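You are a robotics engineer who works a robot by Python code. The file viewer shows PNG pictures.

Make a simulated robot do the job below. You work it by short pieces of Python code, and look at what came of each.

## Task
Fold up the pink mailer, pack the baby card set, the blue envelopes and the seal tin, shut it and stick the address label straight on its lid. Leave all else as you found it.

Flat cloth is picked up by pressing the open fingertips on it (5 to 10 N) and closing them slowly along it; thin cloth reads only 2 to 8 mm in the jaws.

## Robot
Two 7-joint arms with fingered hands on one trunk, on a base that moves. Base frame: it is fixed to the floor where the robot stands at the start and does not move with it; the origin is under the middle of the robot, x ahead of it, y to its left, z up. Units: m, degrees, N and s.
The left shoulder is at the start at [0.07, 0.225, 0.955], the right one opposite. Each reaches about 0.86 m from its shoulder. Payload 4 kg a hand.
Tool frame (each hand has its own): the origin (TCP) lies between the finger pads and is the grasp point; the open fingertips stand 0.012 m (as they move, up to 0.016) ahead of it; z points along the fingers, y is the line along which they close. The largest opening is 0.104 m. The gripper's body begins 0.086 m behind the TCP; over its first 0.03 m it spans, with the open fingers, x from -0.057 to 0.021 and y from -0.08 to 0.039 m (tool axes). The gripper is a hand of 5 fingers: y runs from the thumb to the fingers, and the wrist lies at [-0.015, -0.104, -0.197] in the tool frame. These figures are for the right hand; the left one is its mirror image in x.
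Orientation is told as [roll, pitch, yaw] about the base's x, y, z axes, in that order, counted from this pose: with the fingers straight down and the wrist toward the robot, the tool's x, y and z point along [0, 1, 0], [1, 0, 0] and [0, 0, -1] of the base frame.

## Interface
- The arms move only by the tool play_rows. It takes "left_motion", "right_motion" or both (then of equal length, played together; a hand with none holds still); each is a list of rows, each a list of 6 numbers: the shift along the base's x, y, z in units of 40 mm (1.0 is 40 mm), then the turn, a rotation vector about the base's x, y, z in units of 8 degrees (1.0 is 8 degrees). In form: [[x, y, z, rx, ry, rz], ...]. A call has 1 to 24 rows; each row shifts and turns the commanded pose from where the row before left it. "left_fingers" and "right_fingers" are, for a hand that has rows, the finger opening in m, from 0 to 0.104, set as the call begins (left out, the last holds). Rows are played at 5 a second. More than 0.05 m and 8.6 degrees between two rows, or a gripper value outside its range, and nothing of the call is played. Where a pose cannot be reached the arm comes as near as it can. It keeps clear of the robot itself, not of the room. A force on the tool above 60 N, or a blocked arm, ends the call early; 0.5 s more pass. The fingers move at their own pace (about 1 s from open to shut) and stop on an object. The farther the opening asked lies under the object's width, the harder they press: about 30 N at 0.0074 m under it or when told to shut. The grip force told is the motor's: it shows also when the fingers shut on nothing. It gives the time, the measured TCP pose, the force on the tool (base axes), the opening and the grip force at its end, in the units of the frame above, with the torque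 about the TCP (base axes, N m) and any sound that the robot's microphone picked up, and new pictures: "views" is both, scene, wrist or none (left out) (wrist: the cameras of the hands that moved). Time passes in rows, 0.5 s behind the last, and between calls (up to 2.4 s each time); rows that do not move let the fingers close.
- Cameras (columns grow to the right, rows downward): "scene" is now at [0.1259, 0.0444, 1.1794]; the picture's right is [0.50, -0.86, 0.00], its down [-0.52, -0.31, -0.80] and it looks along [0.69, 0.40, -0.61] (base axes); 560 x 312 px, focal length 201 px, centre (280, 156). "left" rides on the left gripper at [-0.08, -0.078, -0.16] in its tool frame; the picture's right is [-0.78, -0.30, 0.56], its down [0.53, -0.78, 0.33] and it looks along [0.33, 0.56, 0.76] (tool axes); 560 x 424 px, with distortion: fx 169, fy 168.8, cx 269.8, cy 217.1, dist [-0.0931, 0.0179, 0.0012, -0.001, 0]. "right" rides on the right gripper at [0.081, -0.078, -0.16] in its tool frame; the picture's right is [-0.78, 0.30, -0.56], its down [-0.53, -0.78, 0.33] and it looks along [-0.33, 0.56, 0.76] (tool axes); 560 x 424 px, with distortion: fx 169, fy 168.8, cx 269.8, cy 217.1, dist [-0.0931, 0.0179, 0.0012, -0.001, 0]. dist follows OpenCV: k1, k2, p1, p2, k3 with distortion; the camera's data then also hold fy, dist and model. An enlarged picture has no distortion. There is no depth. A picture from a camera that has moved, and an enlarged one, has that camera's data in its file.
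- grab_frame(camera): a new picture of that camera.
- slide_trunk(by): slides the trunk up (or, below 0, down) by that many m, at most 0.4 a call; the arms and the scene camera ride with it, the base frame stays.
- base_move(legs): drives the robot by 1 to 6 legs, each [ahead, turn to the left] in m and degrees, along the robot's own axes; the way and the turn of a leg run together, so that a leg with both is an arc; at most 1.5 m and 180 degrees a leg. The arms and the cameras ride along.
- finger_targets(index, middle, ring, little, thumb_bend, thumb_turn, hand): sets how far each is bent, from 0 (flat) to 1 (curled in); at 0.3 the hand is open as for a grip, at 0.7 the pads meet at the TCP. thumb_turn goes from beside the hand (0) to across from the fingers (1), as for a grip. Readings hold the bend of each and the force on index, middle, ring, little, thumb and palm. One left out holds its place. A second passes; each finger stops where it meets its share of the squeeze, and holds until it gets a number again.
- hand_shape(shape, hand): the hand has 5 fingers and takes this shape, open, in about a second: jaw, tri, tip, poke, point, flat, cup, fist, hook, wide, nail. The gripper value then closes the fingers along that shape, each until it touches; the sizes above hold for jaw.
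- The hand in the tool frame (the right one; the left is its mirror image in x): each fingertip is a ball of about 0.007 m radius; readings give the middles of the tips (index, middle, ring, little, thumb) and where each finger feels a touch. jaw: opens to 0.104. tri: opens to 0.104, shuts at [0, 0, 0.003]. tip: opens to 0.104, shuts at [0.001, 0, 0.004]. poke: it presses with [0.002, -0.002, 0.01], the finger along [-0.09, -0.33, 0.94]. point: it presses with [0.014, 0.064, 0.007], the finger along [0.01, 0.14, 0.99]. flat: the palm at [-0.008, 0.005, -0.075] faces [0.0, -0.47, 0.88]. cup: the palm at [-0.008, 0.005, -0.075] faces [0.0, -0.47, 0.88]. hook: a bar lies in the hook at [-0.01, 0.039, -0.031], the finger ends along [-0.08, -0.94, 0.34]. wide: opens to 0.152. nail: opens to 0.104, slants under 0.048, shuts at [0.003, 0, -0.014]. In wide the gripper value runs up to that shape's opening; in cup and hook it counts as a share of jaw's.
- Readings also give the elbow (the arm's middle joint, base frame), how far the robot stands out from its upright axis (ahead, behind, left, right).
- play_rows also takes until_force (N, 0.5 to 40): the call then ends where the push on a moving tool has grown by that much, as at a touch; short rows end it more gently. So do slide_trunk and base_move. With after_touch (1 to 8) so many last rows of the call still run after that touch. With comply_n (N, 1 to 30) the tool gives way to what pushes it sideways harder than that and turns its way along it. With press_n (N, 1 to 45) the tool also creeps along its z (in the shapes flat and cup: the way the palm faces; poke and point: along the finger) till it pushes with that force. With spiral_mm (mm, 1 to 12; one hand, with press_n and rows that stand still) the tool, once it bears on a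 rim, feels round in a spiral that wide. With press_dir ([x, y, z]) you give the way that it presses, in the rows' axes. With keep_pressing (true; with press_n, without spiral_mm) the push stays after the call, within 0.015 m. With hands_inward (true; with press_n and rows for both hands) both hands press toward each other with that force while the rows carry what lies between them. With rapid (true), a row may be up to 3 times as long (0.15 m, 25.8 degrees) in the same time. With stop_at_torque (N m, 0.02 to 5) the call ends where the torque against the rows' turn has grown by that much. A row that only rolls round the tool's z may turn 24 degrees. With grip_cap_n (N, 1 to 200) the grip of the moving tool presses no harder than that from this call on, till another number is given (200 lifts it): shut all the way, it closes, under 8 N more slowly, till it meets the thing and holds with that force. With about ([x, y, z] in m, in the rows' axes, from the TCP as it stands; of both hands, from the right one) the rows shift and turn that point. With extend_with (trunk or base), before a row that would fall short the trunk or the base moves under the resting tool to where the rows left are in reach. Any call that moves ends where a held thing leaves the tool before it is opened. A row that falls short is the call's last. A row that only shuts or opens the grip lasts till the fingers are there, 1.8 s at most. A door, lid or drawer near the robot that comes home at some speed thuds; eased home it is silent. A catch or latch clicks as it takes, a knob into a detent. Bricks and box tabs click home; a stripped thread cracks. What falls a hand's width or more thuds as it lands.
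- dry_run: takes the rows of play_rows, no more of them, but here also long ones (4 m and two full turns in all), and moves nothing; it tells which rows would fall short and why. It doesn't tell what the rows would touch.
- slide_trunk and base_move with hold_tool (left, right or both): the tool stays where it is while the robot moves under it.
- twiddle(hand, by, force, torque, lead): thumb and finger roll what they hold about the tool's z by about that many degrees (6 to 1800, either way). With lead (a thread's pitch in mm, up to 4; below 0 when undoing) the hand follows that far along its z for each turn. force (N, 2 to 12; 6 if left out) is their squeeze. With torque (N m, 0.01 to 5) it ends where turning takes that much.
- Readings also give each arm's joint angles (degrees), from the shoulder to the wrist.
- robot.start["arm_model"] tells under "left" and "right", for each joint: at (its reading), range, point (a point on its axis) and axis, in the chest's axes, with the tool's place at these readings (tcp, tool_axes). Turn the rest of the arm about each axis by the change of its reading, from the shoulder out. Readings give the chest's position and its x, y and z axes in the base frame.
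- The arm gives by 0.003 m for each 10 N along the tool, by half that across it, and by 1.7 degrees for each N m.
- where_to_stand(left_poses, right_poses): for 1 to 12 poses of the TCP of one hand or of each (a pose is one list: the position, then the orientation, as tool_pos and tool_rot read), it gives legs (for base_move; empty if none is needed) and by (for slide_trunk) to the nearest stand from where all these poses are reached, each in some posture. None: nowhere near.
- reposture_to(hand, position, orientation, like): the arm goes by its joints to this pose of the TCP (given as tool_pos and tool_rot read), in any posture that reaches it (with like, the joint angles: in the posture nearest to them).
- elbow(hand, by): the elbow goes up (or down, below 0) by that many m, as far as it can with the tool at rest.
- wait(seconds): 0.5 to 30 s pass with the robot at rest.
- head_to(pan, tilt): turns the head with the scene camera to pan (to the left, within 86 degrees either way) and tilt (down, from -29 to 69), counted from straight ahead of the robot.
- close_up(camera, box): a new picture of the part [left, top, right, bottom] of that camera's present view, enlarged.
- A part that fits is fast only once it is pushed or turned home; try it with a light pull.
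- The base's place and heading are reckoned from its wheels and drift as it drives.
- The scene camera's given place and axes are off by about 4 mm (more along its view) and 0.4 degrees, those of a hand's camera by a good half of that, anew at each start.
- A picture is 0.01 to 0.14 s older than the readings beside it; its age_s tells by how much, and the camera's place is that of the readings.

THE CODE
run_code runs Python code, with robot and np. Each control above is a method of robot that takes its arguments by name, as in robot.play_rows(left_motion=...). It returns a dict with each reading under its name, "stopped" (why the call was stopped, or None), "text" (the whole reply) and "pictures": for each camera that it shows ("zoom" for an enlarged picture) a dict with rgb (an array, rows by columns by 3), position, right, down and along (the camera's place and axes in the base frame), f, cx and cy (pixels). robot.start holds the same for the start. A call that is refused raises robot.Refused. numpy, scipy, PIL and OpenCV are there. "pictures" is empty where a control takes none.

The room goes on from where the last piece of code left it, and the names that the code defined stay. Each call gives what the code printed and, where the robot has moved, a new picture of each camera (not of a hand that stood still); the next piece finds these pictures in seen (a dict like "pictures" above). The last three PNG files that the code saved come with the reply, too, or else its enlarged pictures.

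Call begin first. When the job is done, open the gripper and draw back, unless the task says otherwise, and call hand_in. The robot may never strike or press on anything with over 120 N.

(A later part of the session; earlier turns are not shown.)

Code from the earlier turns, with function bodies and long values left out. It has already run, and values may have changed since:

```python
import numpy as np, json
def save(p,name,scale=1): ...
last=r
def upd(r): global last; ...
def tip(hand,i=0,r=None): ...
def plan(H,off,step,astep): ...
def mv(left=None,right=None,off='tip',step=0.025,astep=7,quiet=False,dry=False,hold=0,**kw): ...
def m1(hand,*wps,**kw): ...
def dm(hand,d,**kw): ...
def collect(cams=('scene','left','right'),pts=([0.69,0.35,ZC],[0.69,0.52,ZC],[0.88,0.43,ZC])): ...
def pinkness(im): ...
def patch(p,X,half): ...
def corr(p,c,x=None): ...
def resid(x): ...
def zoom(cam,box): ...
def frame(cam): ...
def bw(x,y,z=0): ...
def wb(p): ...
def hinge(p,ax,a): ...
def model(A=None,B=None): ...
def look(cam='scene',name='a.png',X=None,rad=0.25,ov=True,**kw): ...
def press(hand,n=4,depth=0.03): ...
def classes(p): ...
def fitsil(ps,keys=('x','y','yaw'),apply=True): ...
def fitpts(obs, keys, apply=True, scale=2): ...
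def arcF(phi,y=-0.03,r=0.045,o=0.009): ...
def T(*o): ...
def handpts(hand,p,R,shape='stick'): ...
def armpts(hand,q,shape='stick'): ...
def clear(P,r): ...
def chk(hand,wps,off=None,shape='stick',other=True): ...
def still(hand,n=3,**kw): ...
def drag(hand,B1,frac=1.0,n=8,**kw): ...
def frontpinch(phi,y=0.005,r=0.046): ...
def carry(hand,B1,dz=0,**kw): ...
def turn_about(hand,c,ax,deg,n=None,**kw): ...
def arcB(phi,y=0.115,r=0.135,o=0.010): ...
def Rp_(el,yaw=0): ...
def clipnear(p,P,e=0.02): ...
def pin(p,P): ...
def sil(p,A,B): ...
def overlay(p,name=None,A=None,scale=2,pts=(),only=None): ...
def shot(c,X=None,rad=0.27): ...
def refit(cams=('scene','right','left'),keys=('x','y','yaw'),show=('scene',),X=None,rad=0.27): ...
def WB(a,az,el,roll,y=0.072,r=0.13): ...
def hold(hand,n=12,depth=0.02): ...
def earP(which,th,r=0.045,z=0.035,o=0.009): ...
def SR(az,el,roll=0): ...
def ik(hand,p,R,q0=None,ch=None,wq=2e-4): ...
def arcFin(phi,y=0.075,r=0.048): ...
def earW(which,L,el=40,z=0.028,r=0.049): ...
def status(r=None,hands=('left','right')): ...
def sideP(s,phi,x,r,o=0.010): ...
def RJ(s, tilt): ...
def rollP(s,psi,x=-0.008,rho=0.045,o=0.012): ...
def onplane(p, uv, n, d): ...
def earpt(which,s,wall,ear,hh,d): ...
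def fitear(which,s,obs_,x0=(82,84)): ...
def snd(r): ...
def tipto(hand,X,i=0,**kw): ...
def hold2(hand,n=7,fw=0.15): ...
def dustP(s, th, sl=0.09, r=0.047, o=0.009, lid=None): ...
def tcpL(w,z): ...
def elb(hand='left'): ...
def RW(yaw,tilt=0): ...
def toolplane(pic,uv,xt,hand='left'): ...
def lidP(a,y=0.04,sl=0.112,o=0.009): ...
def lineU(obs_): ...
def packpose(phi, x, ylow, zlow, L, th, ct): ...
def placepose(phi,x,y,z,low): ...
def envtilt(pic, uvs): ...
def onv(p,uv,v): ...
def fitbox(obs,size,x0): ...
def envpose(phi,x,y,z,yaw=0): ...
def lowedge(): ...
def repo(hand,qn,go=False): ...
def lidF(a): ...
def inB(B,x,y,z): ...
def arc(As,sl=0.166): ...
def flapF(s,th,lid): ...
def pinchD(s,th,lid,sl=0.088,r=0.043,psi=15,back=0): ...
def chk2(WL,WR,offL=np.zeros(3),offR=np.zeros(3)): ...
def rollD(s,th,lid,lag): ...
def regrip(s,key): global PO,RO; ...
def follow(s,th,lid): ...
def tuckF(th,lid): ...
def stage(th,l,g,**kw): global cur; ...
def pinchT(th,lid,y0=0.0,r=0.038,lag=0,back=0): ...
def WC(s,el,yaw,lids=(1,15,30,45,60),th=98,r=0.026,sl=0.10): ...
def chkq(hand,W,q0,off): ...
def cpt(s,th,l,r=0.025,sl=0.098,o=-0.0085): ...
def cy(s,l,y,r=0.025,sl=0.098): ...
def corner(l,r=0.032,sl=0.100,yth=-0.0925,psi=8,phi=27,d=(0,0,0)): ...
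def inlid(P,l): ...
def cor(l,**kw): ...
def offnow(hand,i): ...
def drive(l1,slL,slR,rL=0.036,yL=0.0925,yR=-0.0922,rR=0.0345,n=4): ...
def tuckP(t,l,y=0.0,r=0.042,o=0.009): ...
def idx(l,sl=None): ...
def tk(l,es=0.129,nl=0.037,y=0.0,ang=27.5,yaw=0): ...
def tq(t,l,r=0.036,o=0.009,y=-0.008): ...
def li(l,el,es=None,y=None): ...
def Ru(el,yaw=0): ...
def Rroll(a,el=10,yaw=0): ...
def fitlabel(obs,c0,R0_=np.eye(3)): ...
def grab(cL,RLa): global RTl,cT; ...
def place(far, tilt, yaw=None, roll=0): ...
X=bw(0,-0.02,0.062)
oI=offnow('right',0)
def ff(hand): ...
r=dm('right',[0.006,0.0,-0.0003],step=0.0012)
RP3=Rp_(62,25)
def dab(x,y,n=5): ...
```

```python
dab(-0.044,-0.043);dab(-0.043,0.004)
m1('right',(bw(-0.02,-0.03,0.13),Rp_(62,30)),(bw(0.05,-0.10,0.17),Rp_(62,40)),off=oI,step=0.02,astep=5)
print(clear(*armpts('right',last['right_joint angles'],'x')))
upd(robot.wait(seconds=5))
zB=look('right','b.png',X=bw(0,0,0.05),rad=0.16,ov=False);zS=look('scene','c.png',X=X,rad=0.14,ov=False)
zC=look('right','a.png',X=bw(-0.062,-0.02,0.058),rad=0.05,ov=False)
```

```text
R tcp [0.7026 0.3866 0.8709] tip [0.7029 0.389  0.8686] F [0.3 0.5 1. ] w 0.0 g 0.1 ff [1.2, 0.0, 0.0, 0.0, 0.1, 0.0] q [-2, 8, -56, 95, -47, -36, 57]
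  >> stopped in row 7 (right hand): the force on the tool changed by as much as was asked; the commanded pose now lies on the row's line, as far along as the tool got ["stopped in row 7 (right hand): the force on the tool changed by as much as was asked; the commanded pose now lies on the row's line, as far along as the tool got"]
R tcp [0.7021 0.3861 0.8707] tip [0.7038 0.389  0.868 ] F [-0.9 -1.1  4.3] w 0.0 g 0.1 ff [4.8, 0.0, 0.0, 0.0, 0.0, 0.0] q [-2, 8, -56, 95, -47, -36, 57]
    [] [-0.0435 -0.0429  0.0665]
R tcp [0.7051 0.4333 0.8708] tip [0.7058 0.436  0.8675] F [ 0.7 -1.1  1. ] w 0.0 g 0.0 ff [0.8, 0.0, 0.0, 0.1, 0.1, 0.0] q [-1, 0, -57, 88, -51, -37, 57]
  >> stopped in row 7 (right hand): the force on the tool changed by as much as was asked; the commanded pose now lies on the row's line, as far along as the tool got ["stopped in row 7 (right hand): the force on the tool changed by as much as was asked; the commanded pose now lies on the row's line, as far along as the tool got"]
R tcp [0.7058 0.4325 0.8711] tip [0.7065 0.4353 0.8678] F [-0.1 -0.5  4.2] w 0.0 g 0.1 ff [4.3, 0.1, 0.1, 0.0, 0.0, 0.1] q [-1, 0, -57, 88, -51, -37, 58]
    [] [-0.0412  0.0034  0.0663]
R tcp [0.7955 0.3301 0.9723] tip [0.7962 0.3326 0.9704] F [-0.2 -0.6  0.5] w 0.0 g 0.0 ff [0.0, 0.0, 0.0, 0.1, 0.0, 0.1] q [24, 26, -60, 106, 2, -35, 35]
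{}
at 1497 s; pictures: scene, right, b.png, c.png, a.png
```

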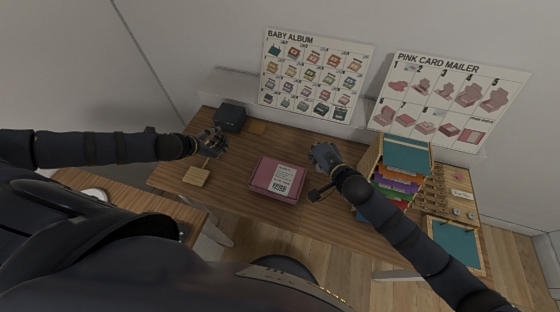

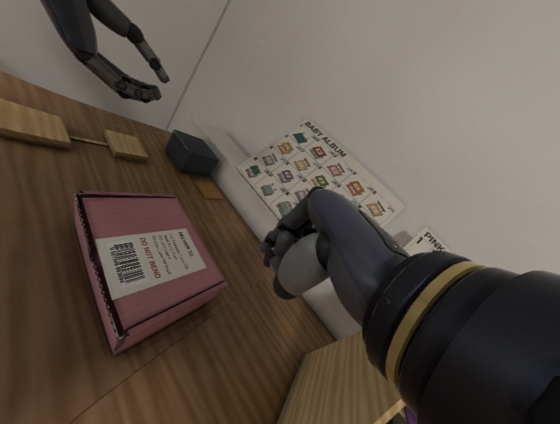

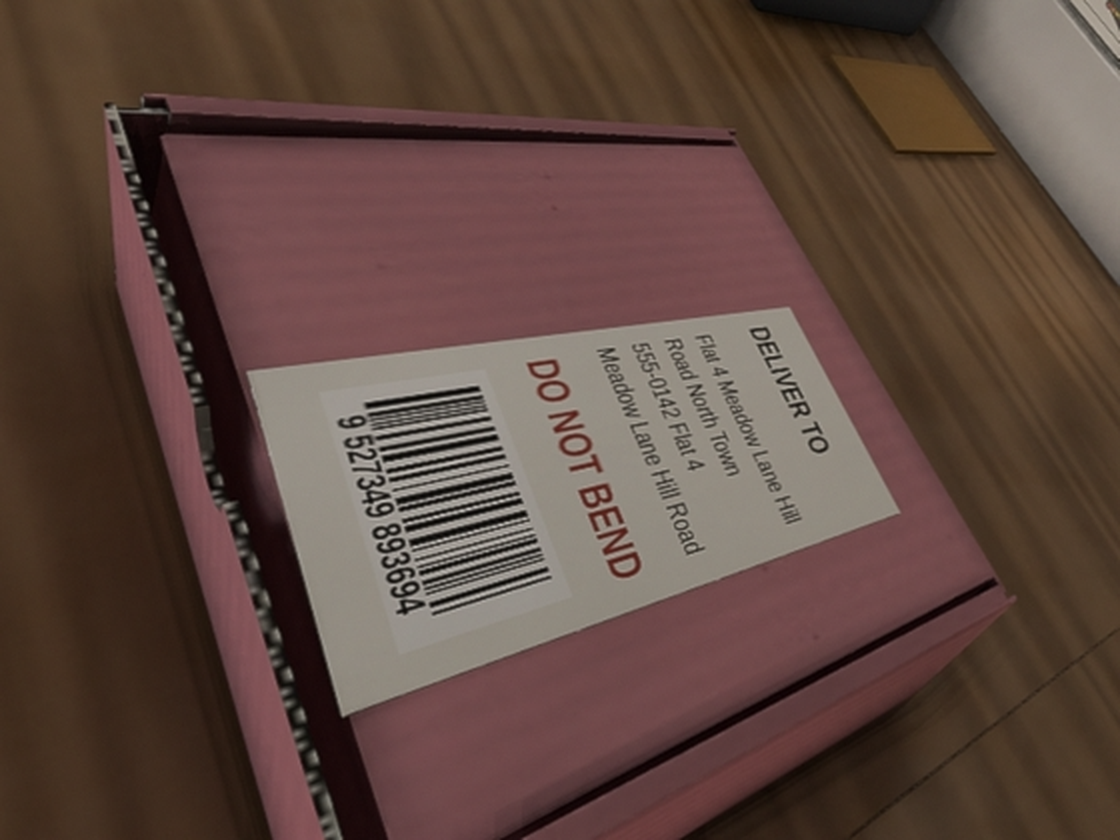

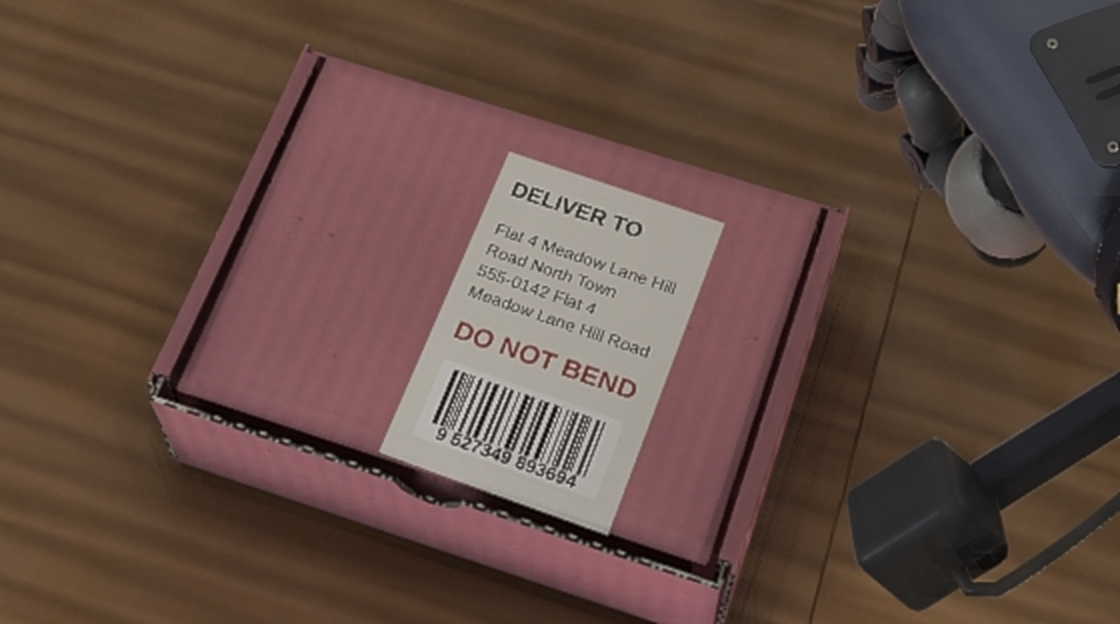

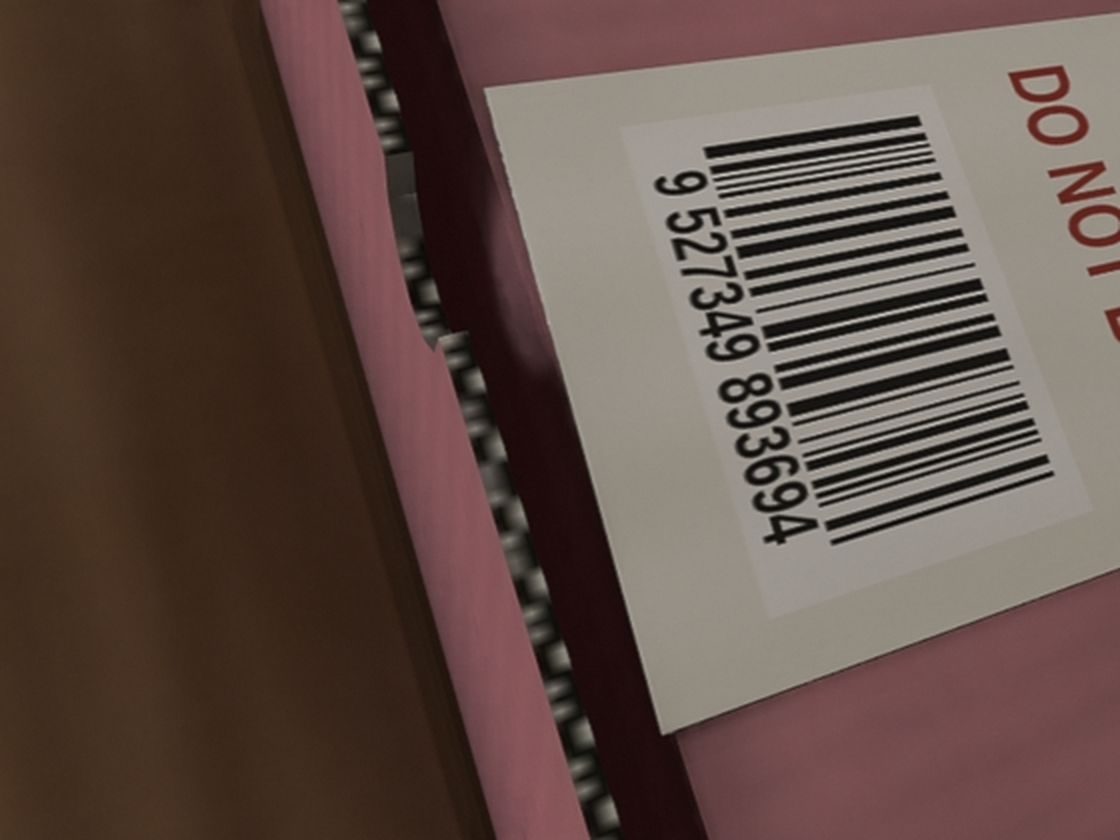

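```python
import io,contextlib
m1('right',(bw(0.0,-0.03,0.12),RP3),off=oI,step=0.02,quiet=True)
for x,y,n in ((-0.005,-0.02,9),(0.036,-0.021,8),(-0.005,0.004,7),(-0.005,-0.044,7),(-0.042,-0.02,6)):
    s=io.StringIO()
    with contextlib.redirect_stdout(s): dab(x,y,n)
    L=s.getvalue().strip().split('\n');print(L[-2][:120]);print(L[-1])
m1('right',(bw(-0.02,-0.03,0.13),Rp_(62,30)),(bw(0.05,-0.10,0.17),Rp_(62,40)),off=oI,step=0.02,astep=5)
upd(robot.wait(seconds=5))
zB=look('right','b.png',X=bw(0,0,0.05),rad=0.16,ov=False);zS=look('scene','c.png',X=X,rad=0.14,ov=False)
```

```text
R tcp [0.7434 0.4082 0.8719] tip [0.7459 0.412  0.8704] F [-0.9 -1.9  8.3] w 0.0 g 0.1 ff [9.0, 0.1, 0.0, 0.1, 0.1, 0.0]
    [] [-0.0015 -0.0196  0.0689]
R tcp [0.7812 0.4084 0.8729] tip [0.7825 0.411  0.8707] F [-0.8 -0.5  6.5] w 0.0 g 0.0 ff [6.3, 0.0, 0.0, 0.1, 0.0, 0.0]
    [] [ 0.0351 -0.0203  0.0692]
R tcp [0.7429 0.4349 0.8722] tip [0.7435 0.4381 0.8705] F [-0.5 -0.1  5.8] w 0.0 g 0.1 ff [7.2, 0.1, 0.1, 0.1, 0.0, 0.0]
    [] [-0.0042  0.0065  0.069 ]
R tcp [0.7423 0.3863 0.8723] tip [0.7437 0.3887 0.8701] F [-1.7 -0.6  5.8] w 0.0 g 0.1 ff [6.3, 0.0, 0.1, 0.0, 0.0, 0.1]
    [] [-0.0035 -0.0429  0.0686]
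R tcp [0.7047 0.4095 0.8705] tip [0.7049 0.4115 0.868 ] F [-1.1 -1.2  5.5] w 0.0 g 0.0 ff [7.3, 0.0, 0.0, 0.0, 0.0, 0.0]
    [] [-0.0426 -0.0205  0.0665]
R tcp [0.7969 0.3271 0.9749] tip [0.7966 0.329  0.9724] F [-0.4  0.1 -0.3] w 0.0 g 0.0 ff [0.1, 0.0, 0.1, 0.0, 0.1, 0.0] q [24, 26, -59, 106, 4, -35, 33]
at 1537 s; pictures: scene, b.png, c.png
```

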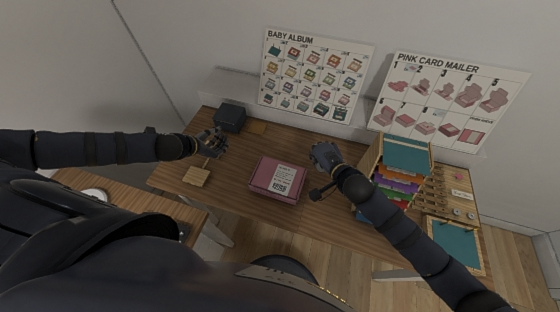

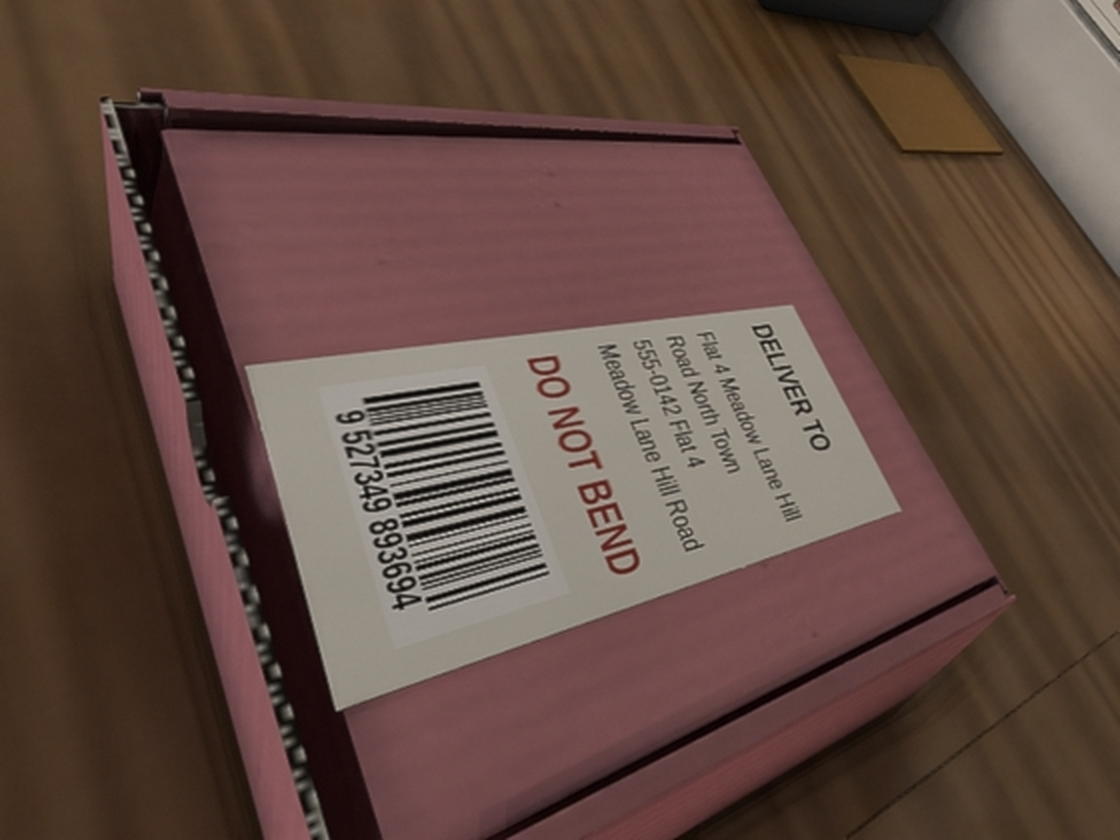

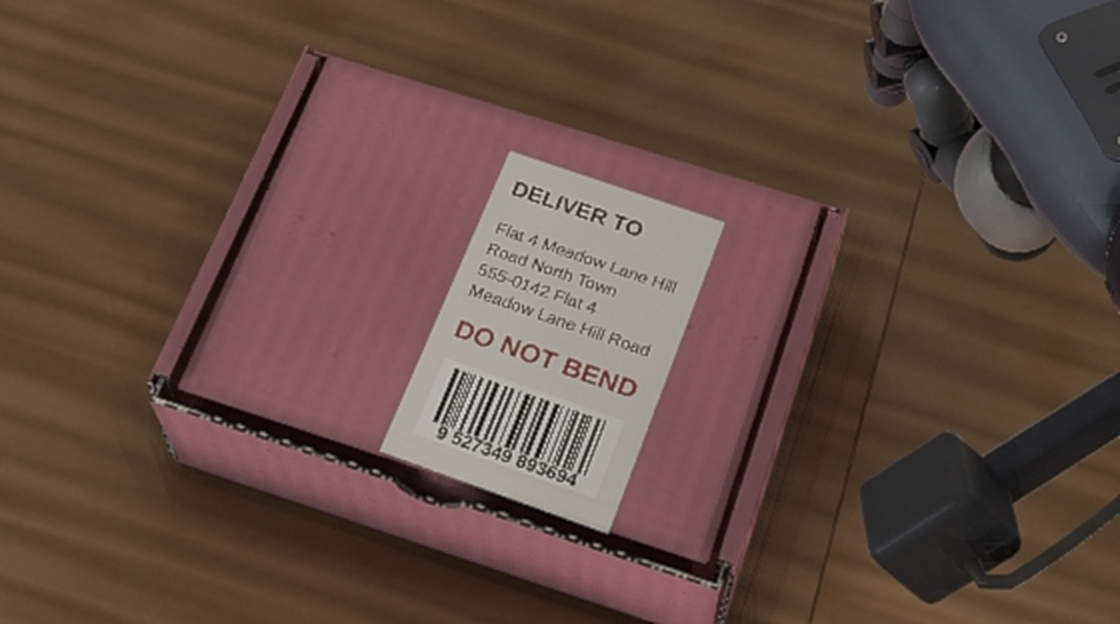

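```python
WR=[(np.array([0.72,0.27,1.06]),Rp_(48,25)),(np.array([0.68,0.22,1.13]),Rp_(35,18))]
WL=[(np.array([0.79,0.68,1.06]),Ru(10,-10)),(np.array([0.79,0.70,1.12]),Ru(8,-10))]
chk2(WL,WR)
mv(left=WL,right=WR,off='tcp',step=0.02,astep=5)
upd(robot.hand_shape(shape='jaw',hand='right'))
upd(robot.play_rows(left_motion=[[0.]*6]*6,right_motion=[[0.]*6]*6,left_fingers=0.09,right_fingers=0.09,grip_cap_n=200));status()
upd(robot.wait(seconds=10))
from PIL import Image
s0=robot.start['pictures']['scene']['rgb'];s1=frame('scene')['rgb']
Image.fromarray(np.vstack([s0,s1])).resize((1120,1248),Image.LANCZOS).save('a.png')
save(zoom('scene',[335,120,505,285]),'b.png',2)
look('right','c.png',X=np.array([0.2,0.95,0.95]),rad=0.5,ov=False) if False else save(zoom('scene',[160,85,340,215]),'c.png',2)
```

```text
[7, 92, -44, 124, 23, -28, -114] [-4, 28, -46, 132, -31, -40, 46] 0.000 0.000 gap 0.360 (np.int64(0), np.int64(13)) {} {}
[10, 104, -44, 127, 28, -21, -111] [-22, 29, -37, 143, -57, -31, 60] 0.000 0.001 gap 0.368 (np.int64(0), np.int64(13)) {} {}
L tcp [0.7895 0.6982 1.1186] tip [0.7929 0.704  1.1059] F [-0.   0.2  0.1] w 0.0119 g 0.1 ff [0.1, 0.0, 0.0, 0.1, 0.0, 0.1] q [10, 104, -44, 127, 28, -22, -111]
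R tcp [0.6807 0.2203 1.1283] tip [0.6821 0.2225 1.1265] F [-0.2  0.6  0.4] w 0.0 g 0.1 ff [0.1, 0.1, 0.1, 0.0, 0.1, 0.0] q [-26, 26, -33, 143, -52, -27, 53]
L tcp [0.7894 0.6984 1.1185] tip [0.7872 0.7041 1.0667] F [ 0.  -0.  -0.1] w 0.0909 g 0.0 ff [0.1, 0.0, 0.0, 0.0, 0.1, 0.0] q [10, 104, -44, 127, 28, -22, -111]
R tcp [0.6807 0.2206 1.1282] tip [0.7103 0.2362 1.1641] F [-0.1  0.  -0.1] w 0.092 g 0.0 ff [0.0, 0.1, 0.1, 0.0, 0.0, 0.1] q [-26, 26, -33, 143, -52, -27, 53]
at 1553 s; pictures: scene, right, left, a.png, b.png, c.png
```

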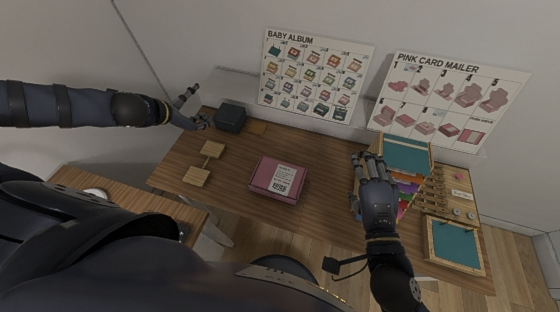

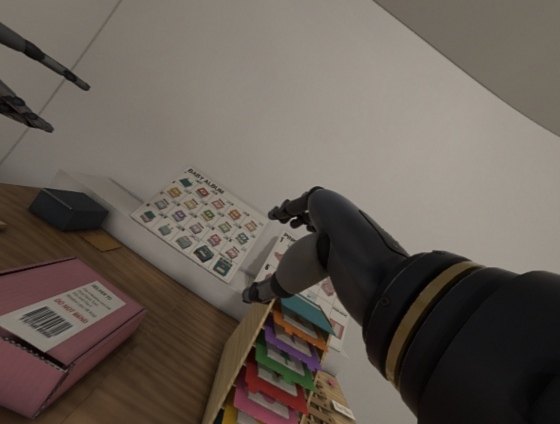

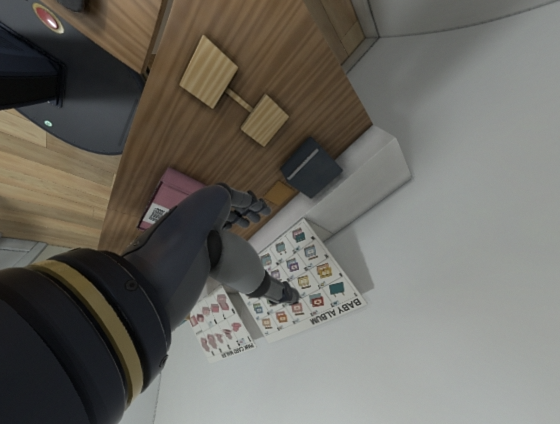

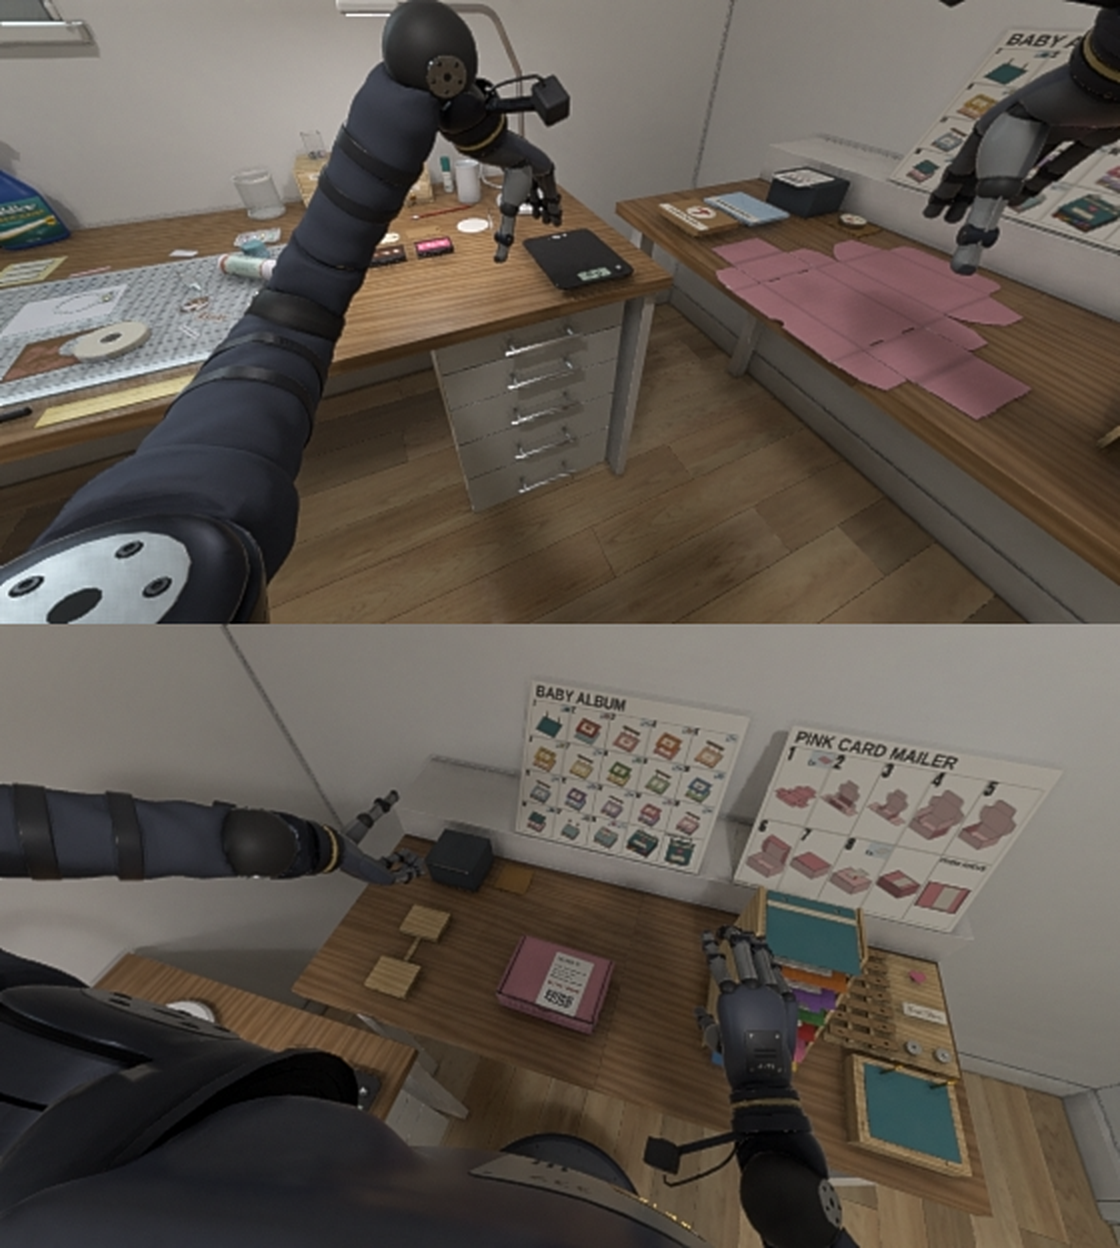

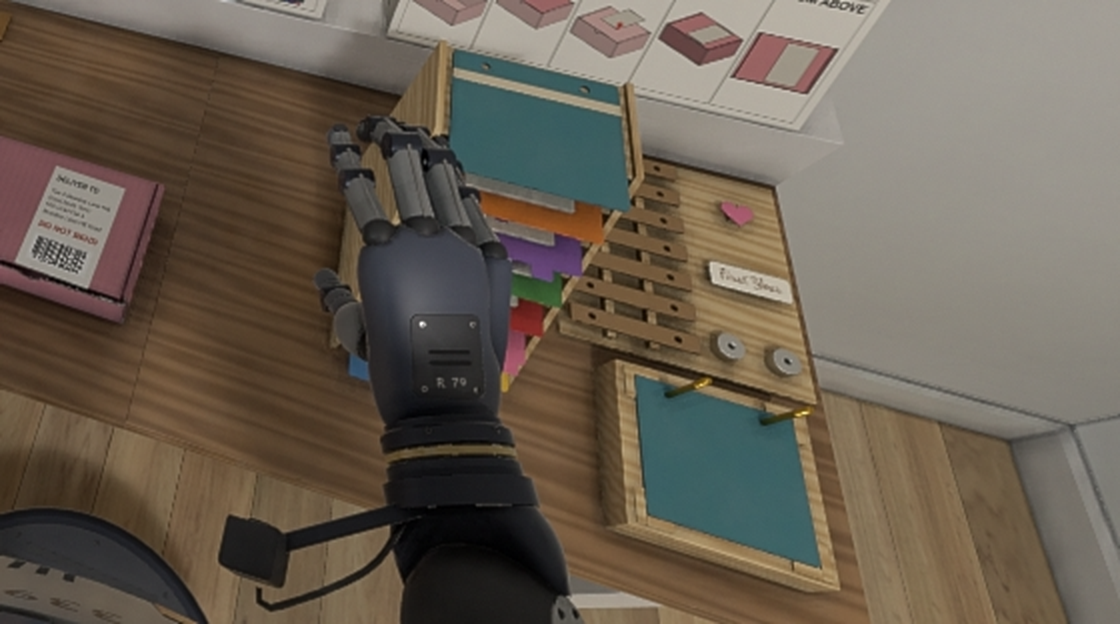

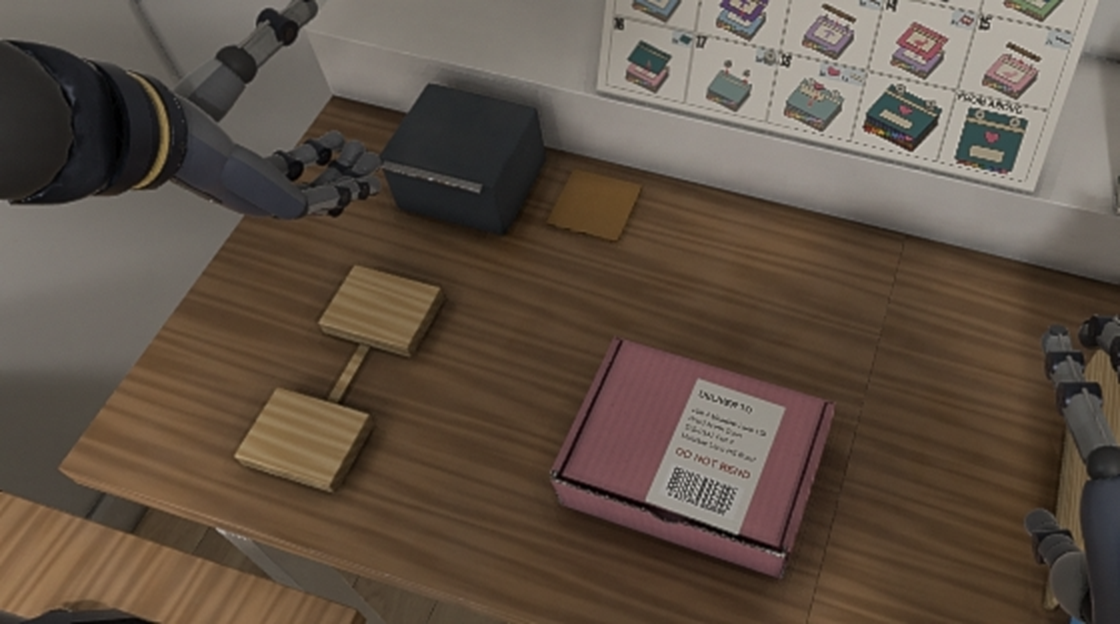

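```python
hp=robot.head_to(pan=80,tilt=25);save(hp['pictures']['scene'],'a.png',2)
b=frame('left');save(b,'b.png',2)
hp=robot.head_to(pan=0,tilt=55);upd(hp)
look('scene','c.png',X=bw(0,0,0.05),rad=0.16,ov=False)
```

```text
at 1557 s; pictures: scene, a.png, b.png, c.png
```

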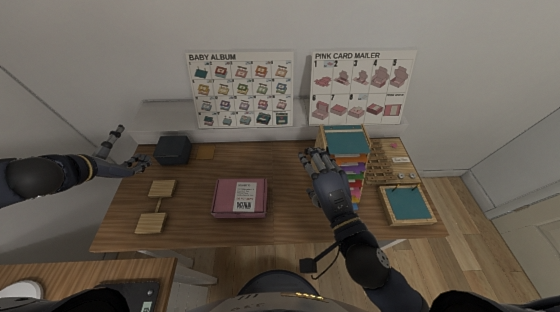

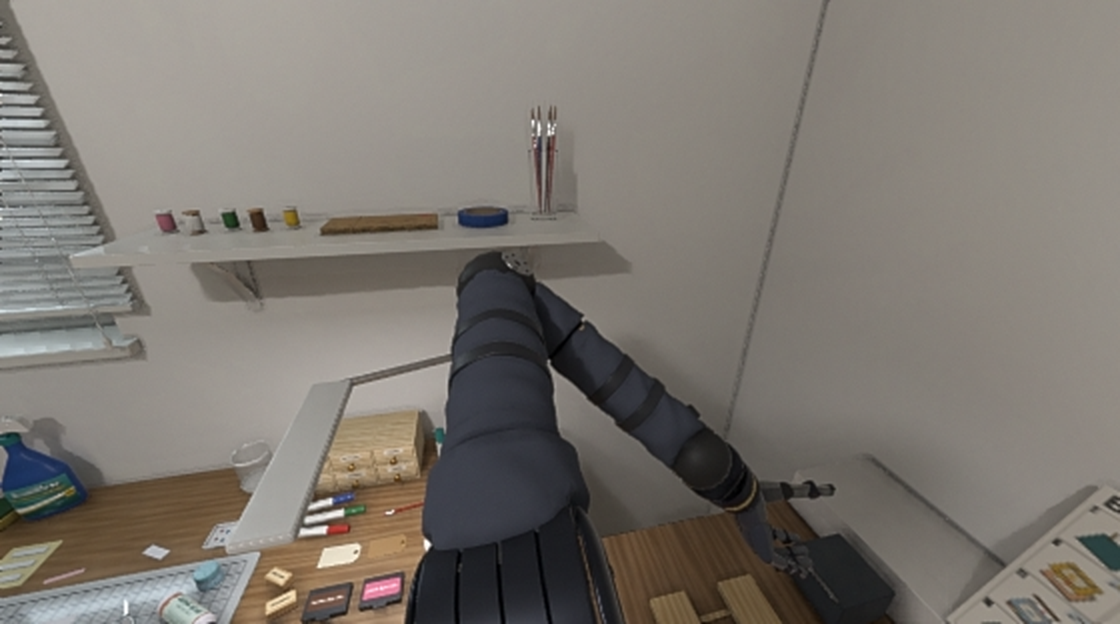

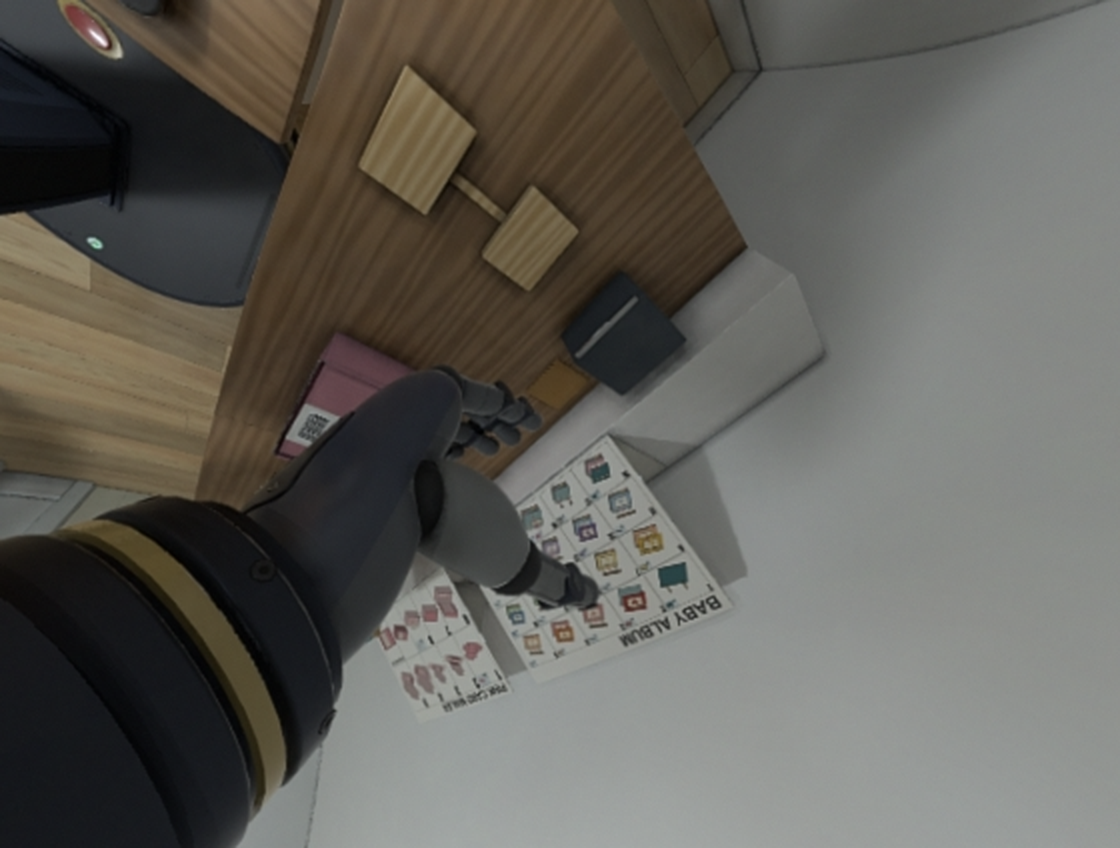

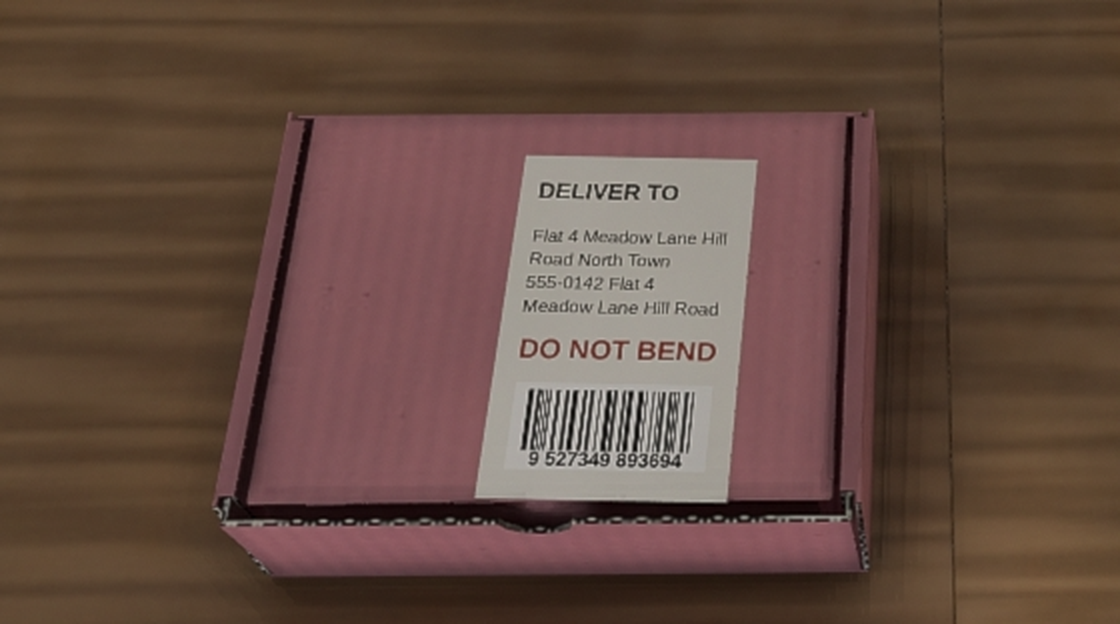

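Request:
hand_in()

```text
Handed in.
```

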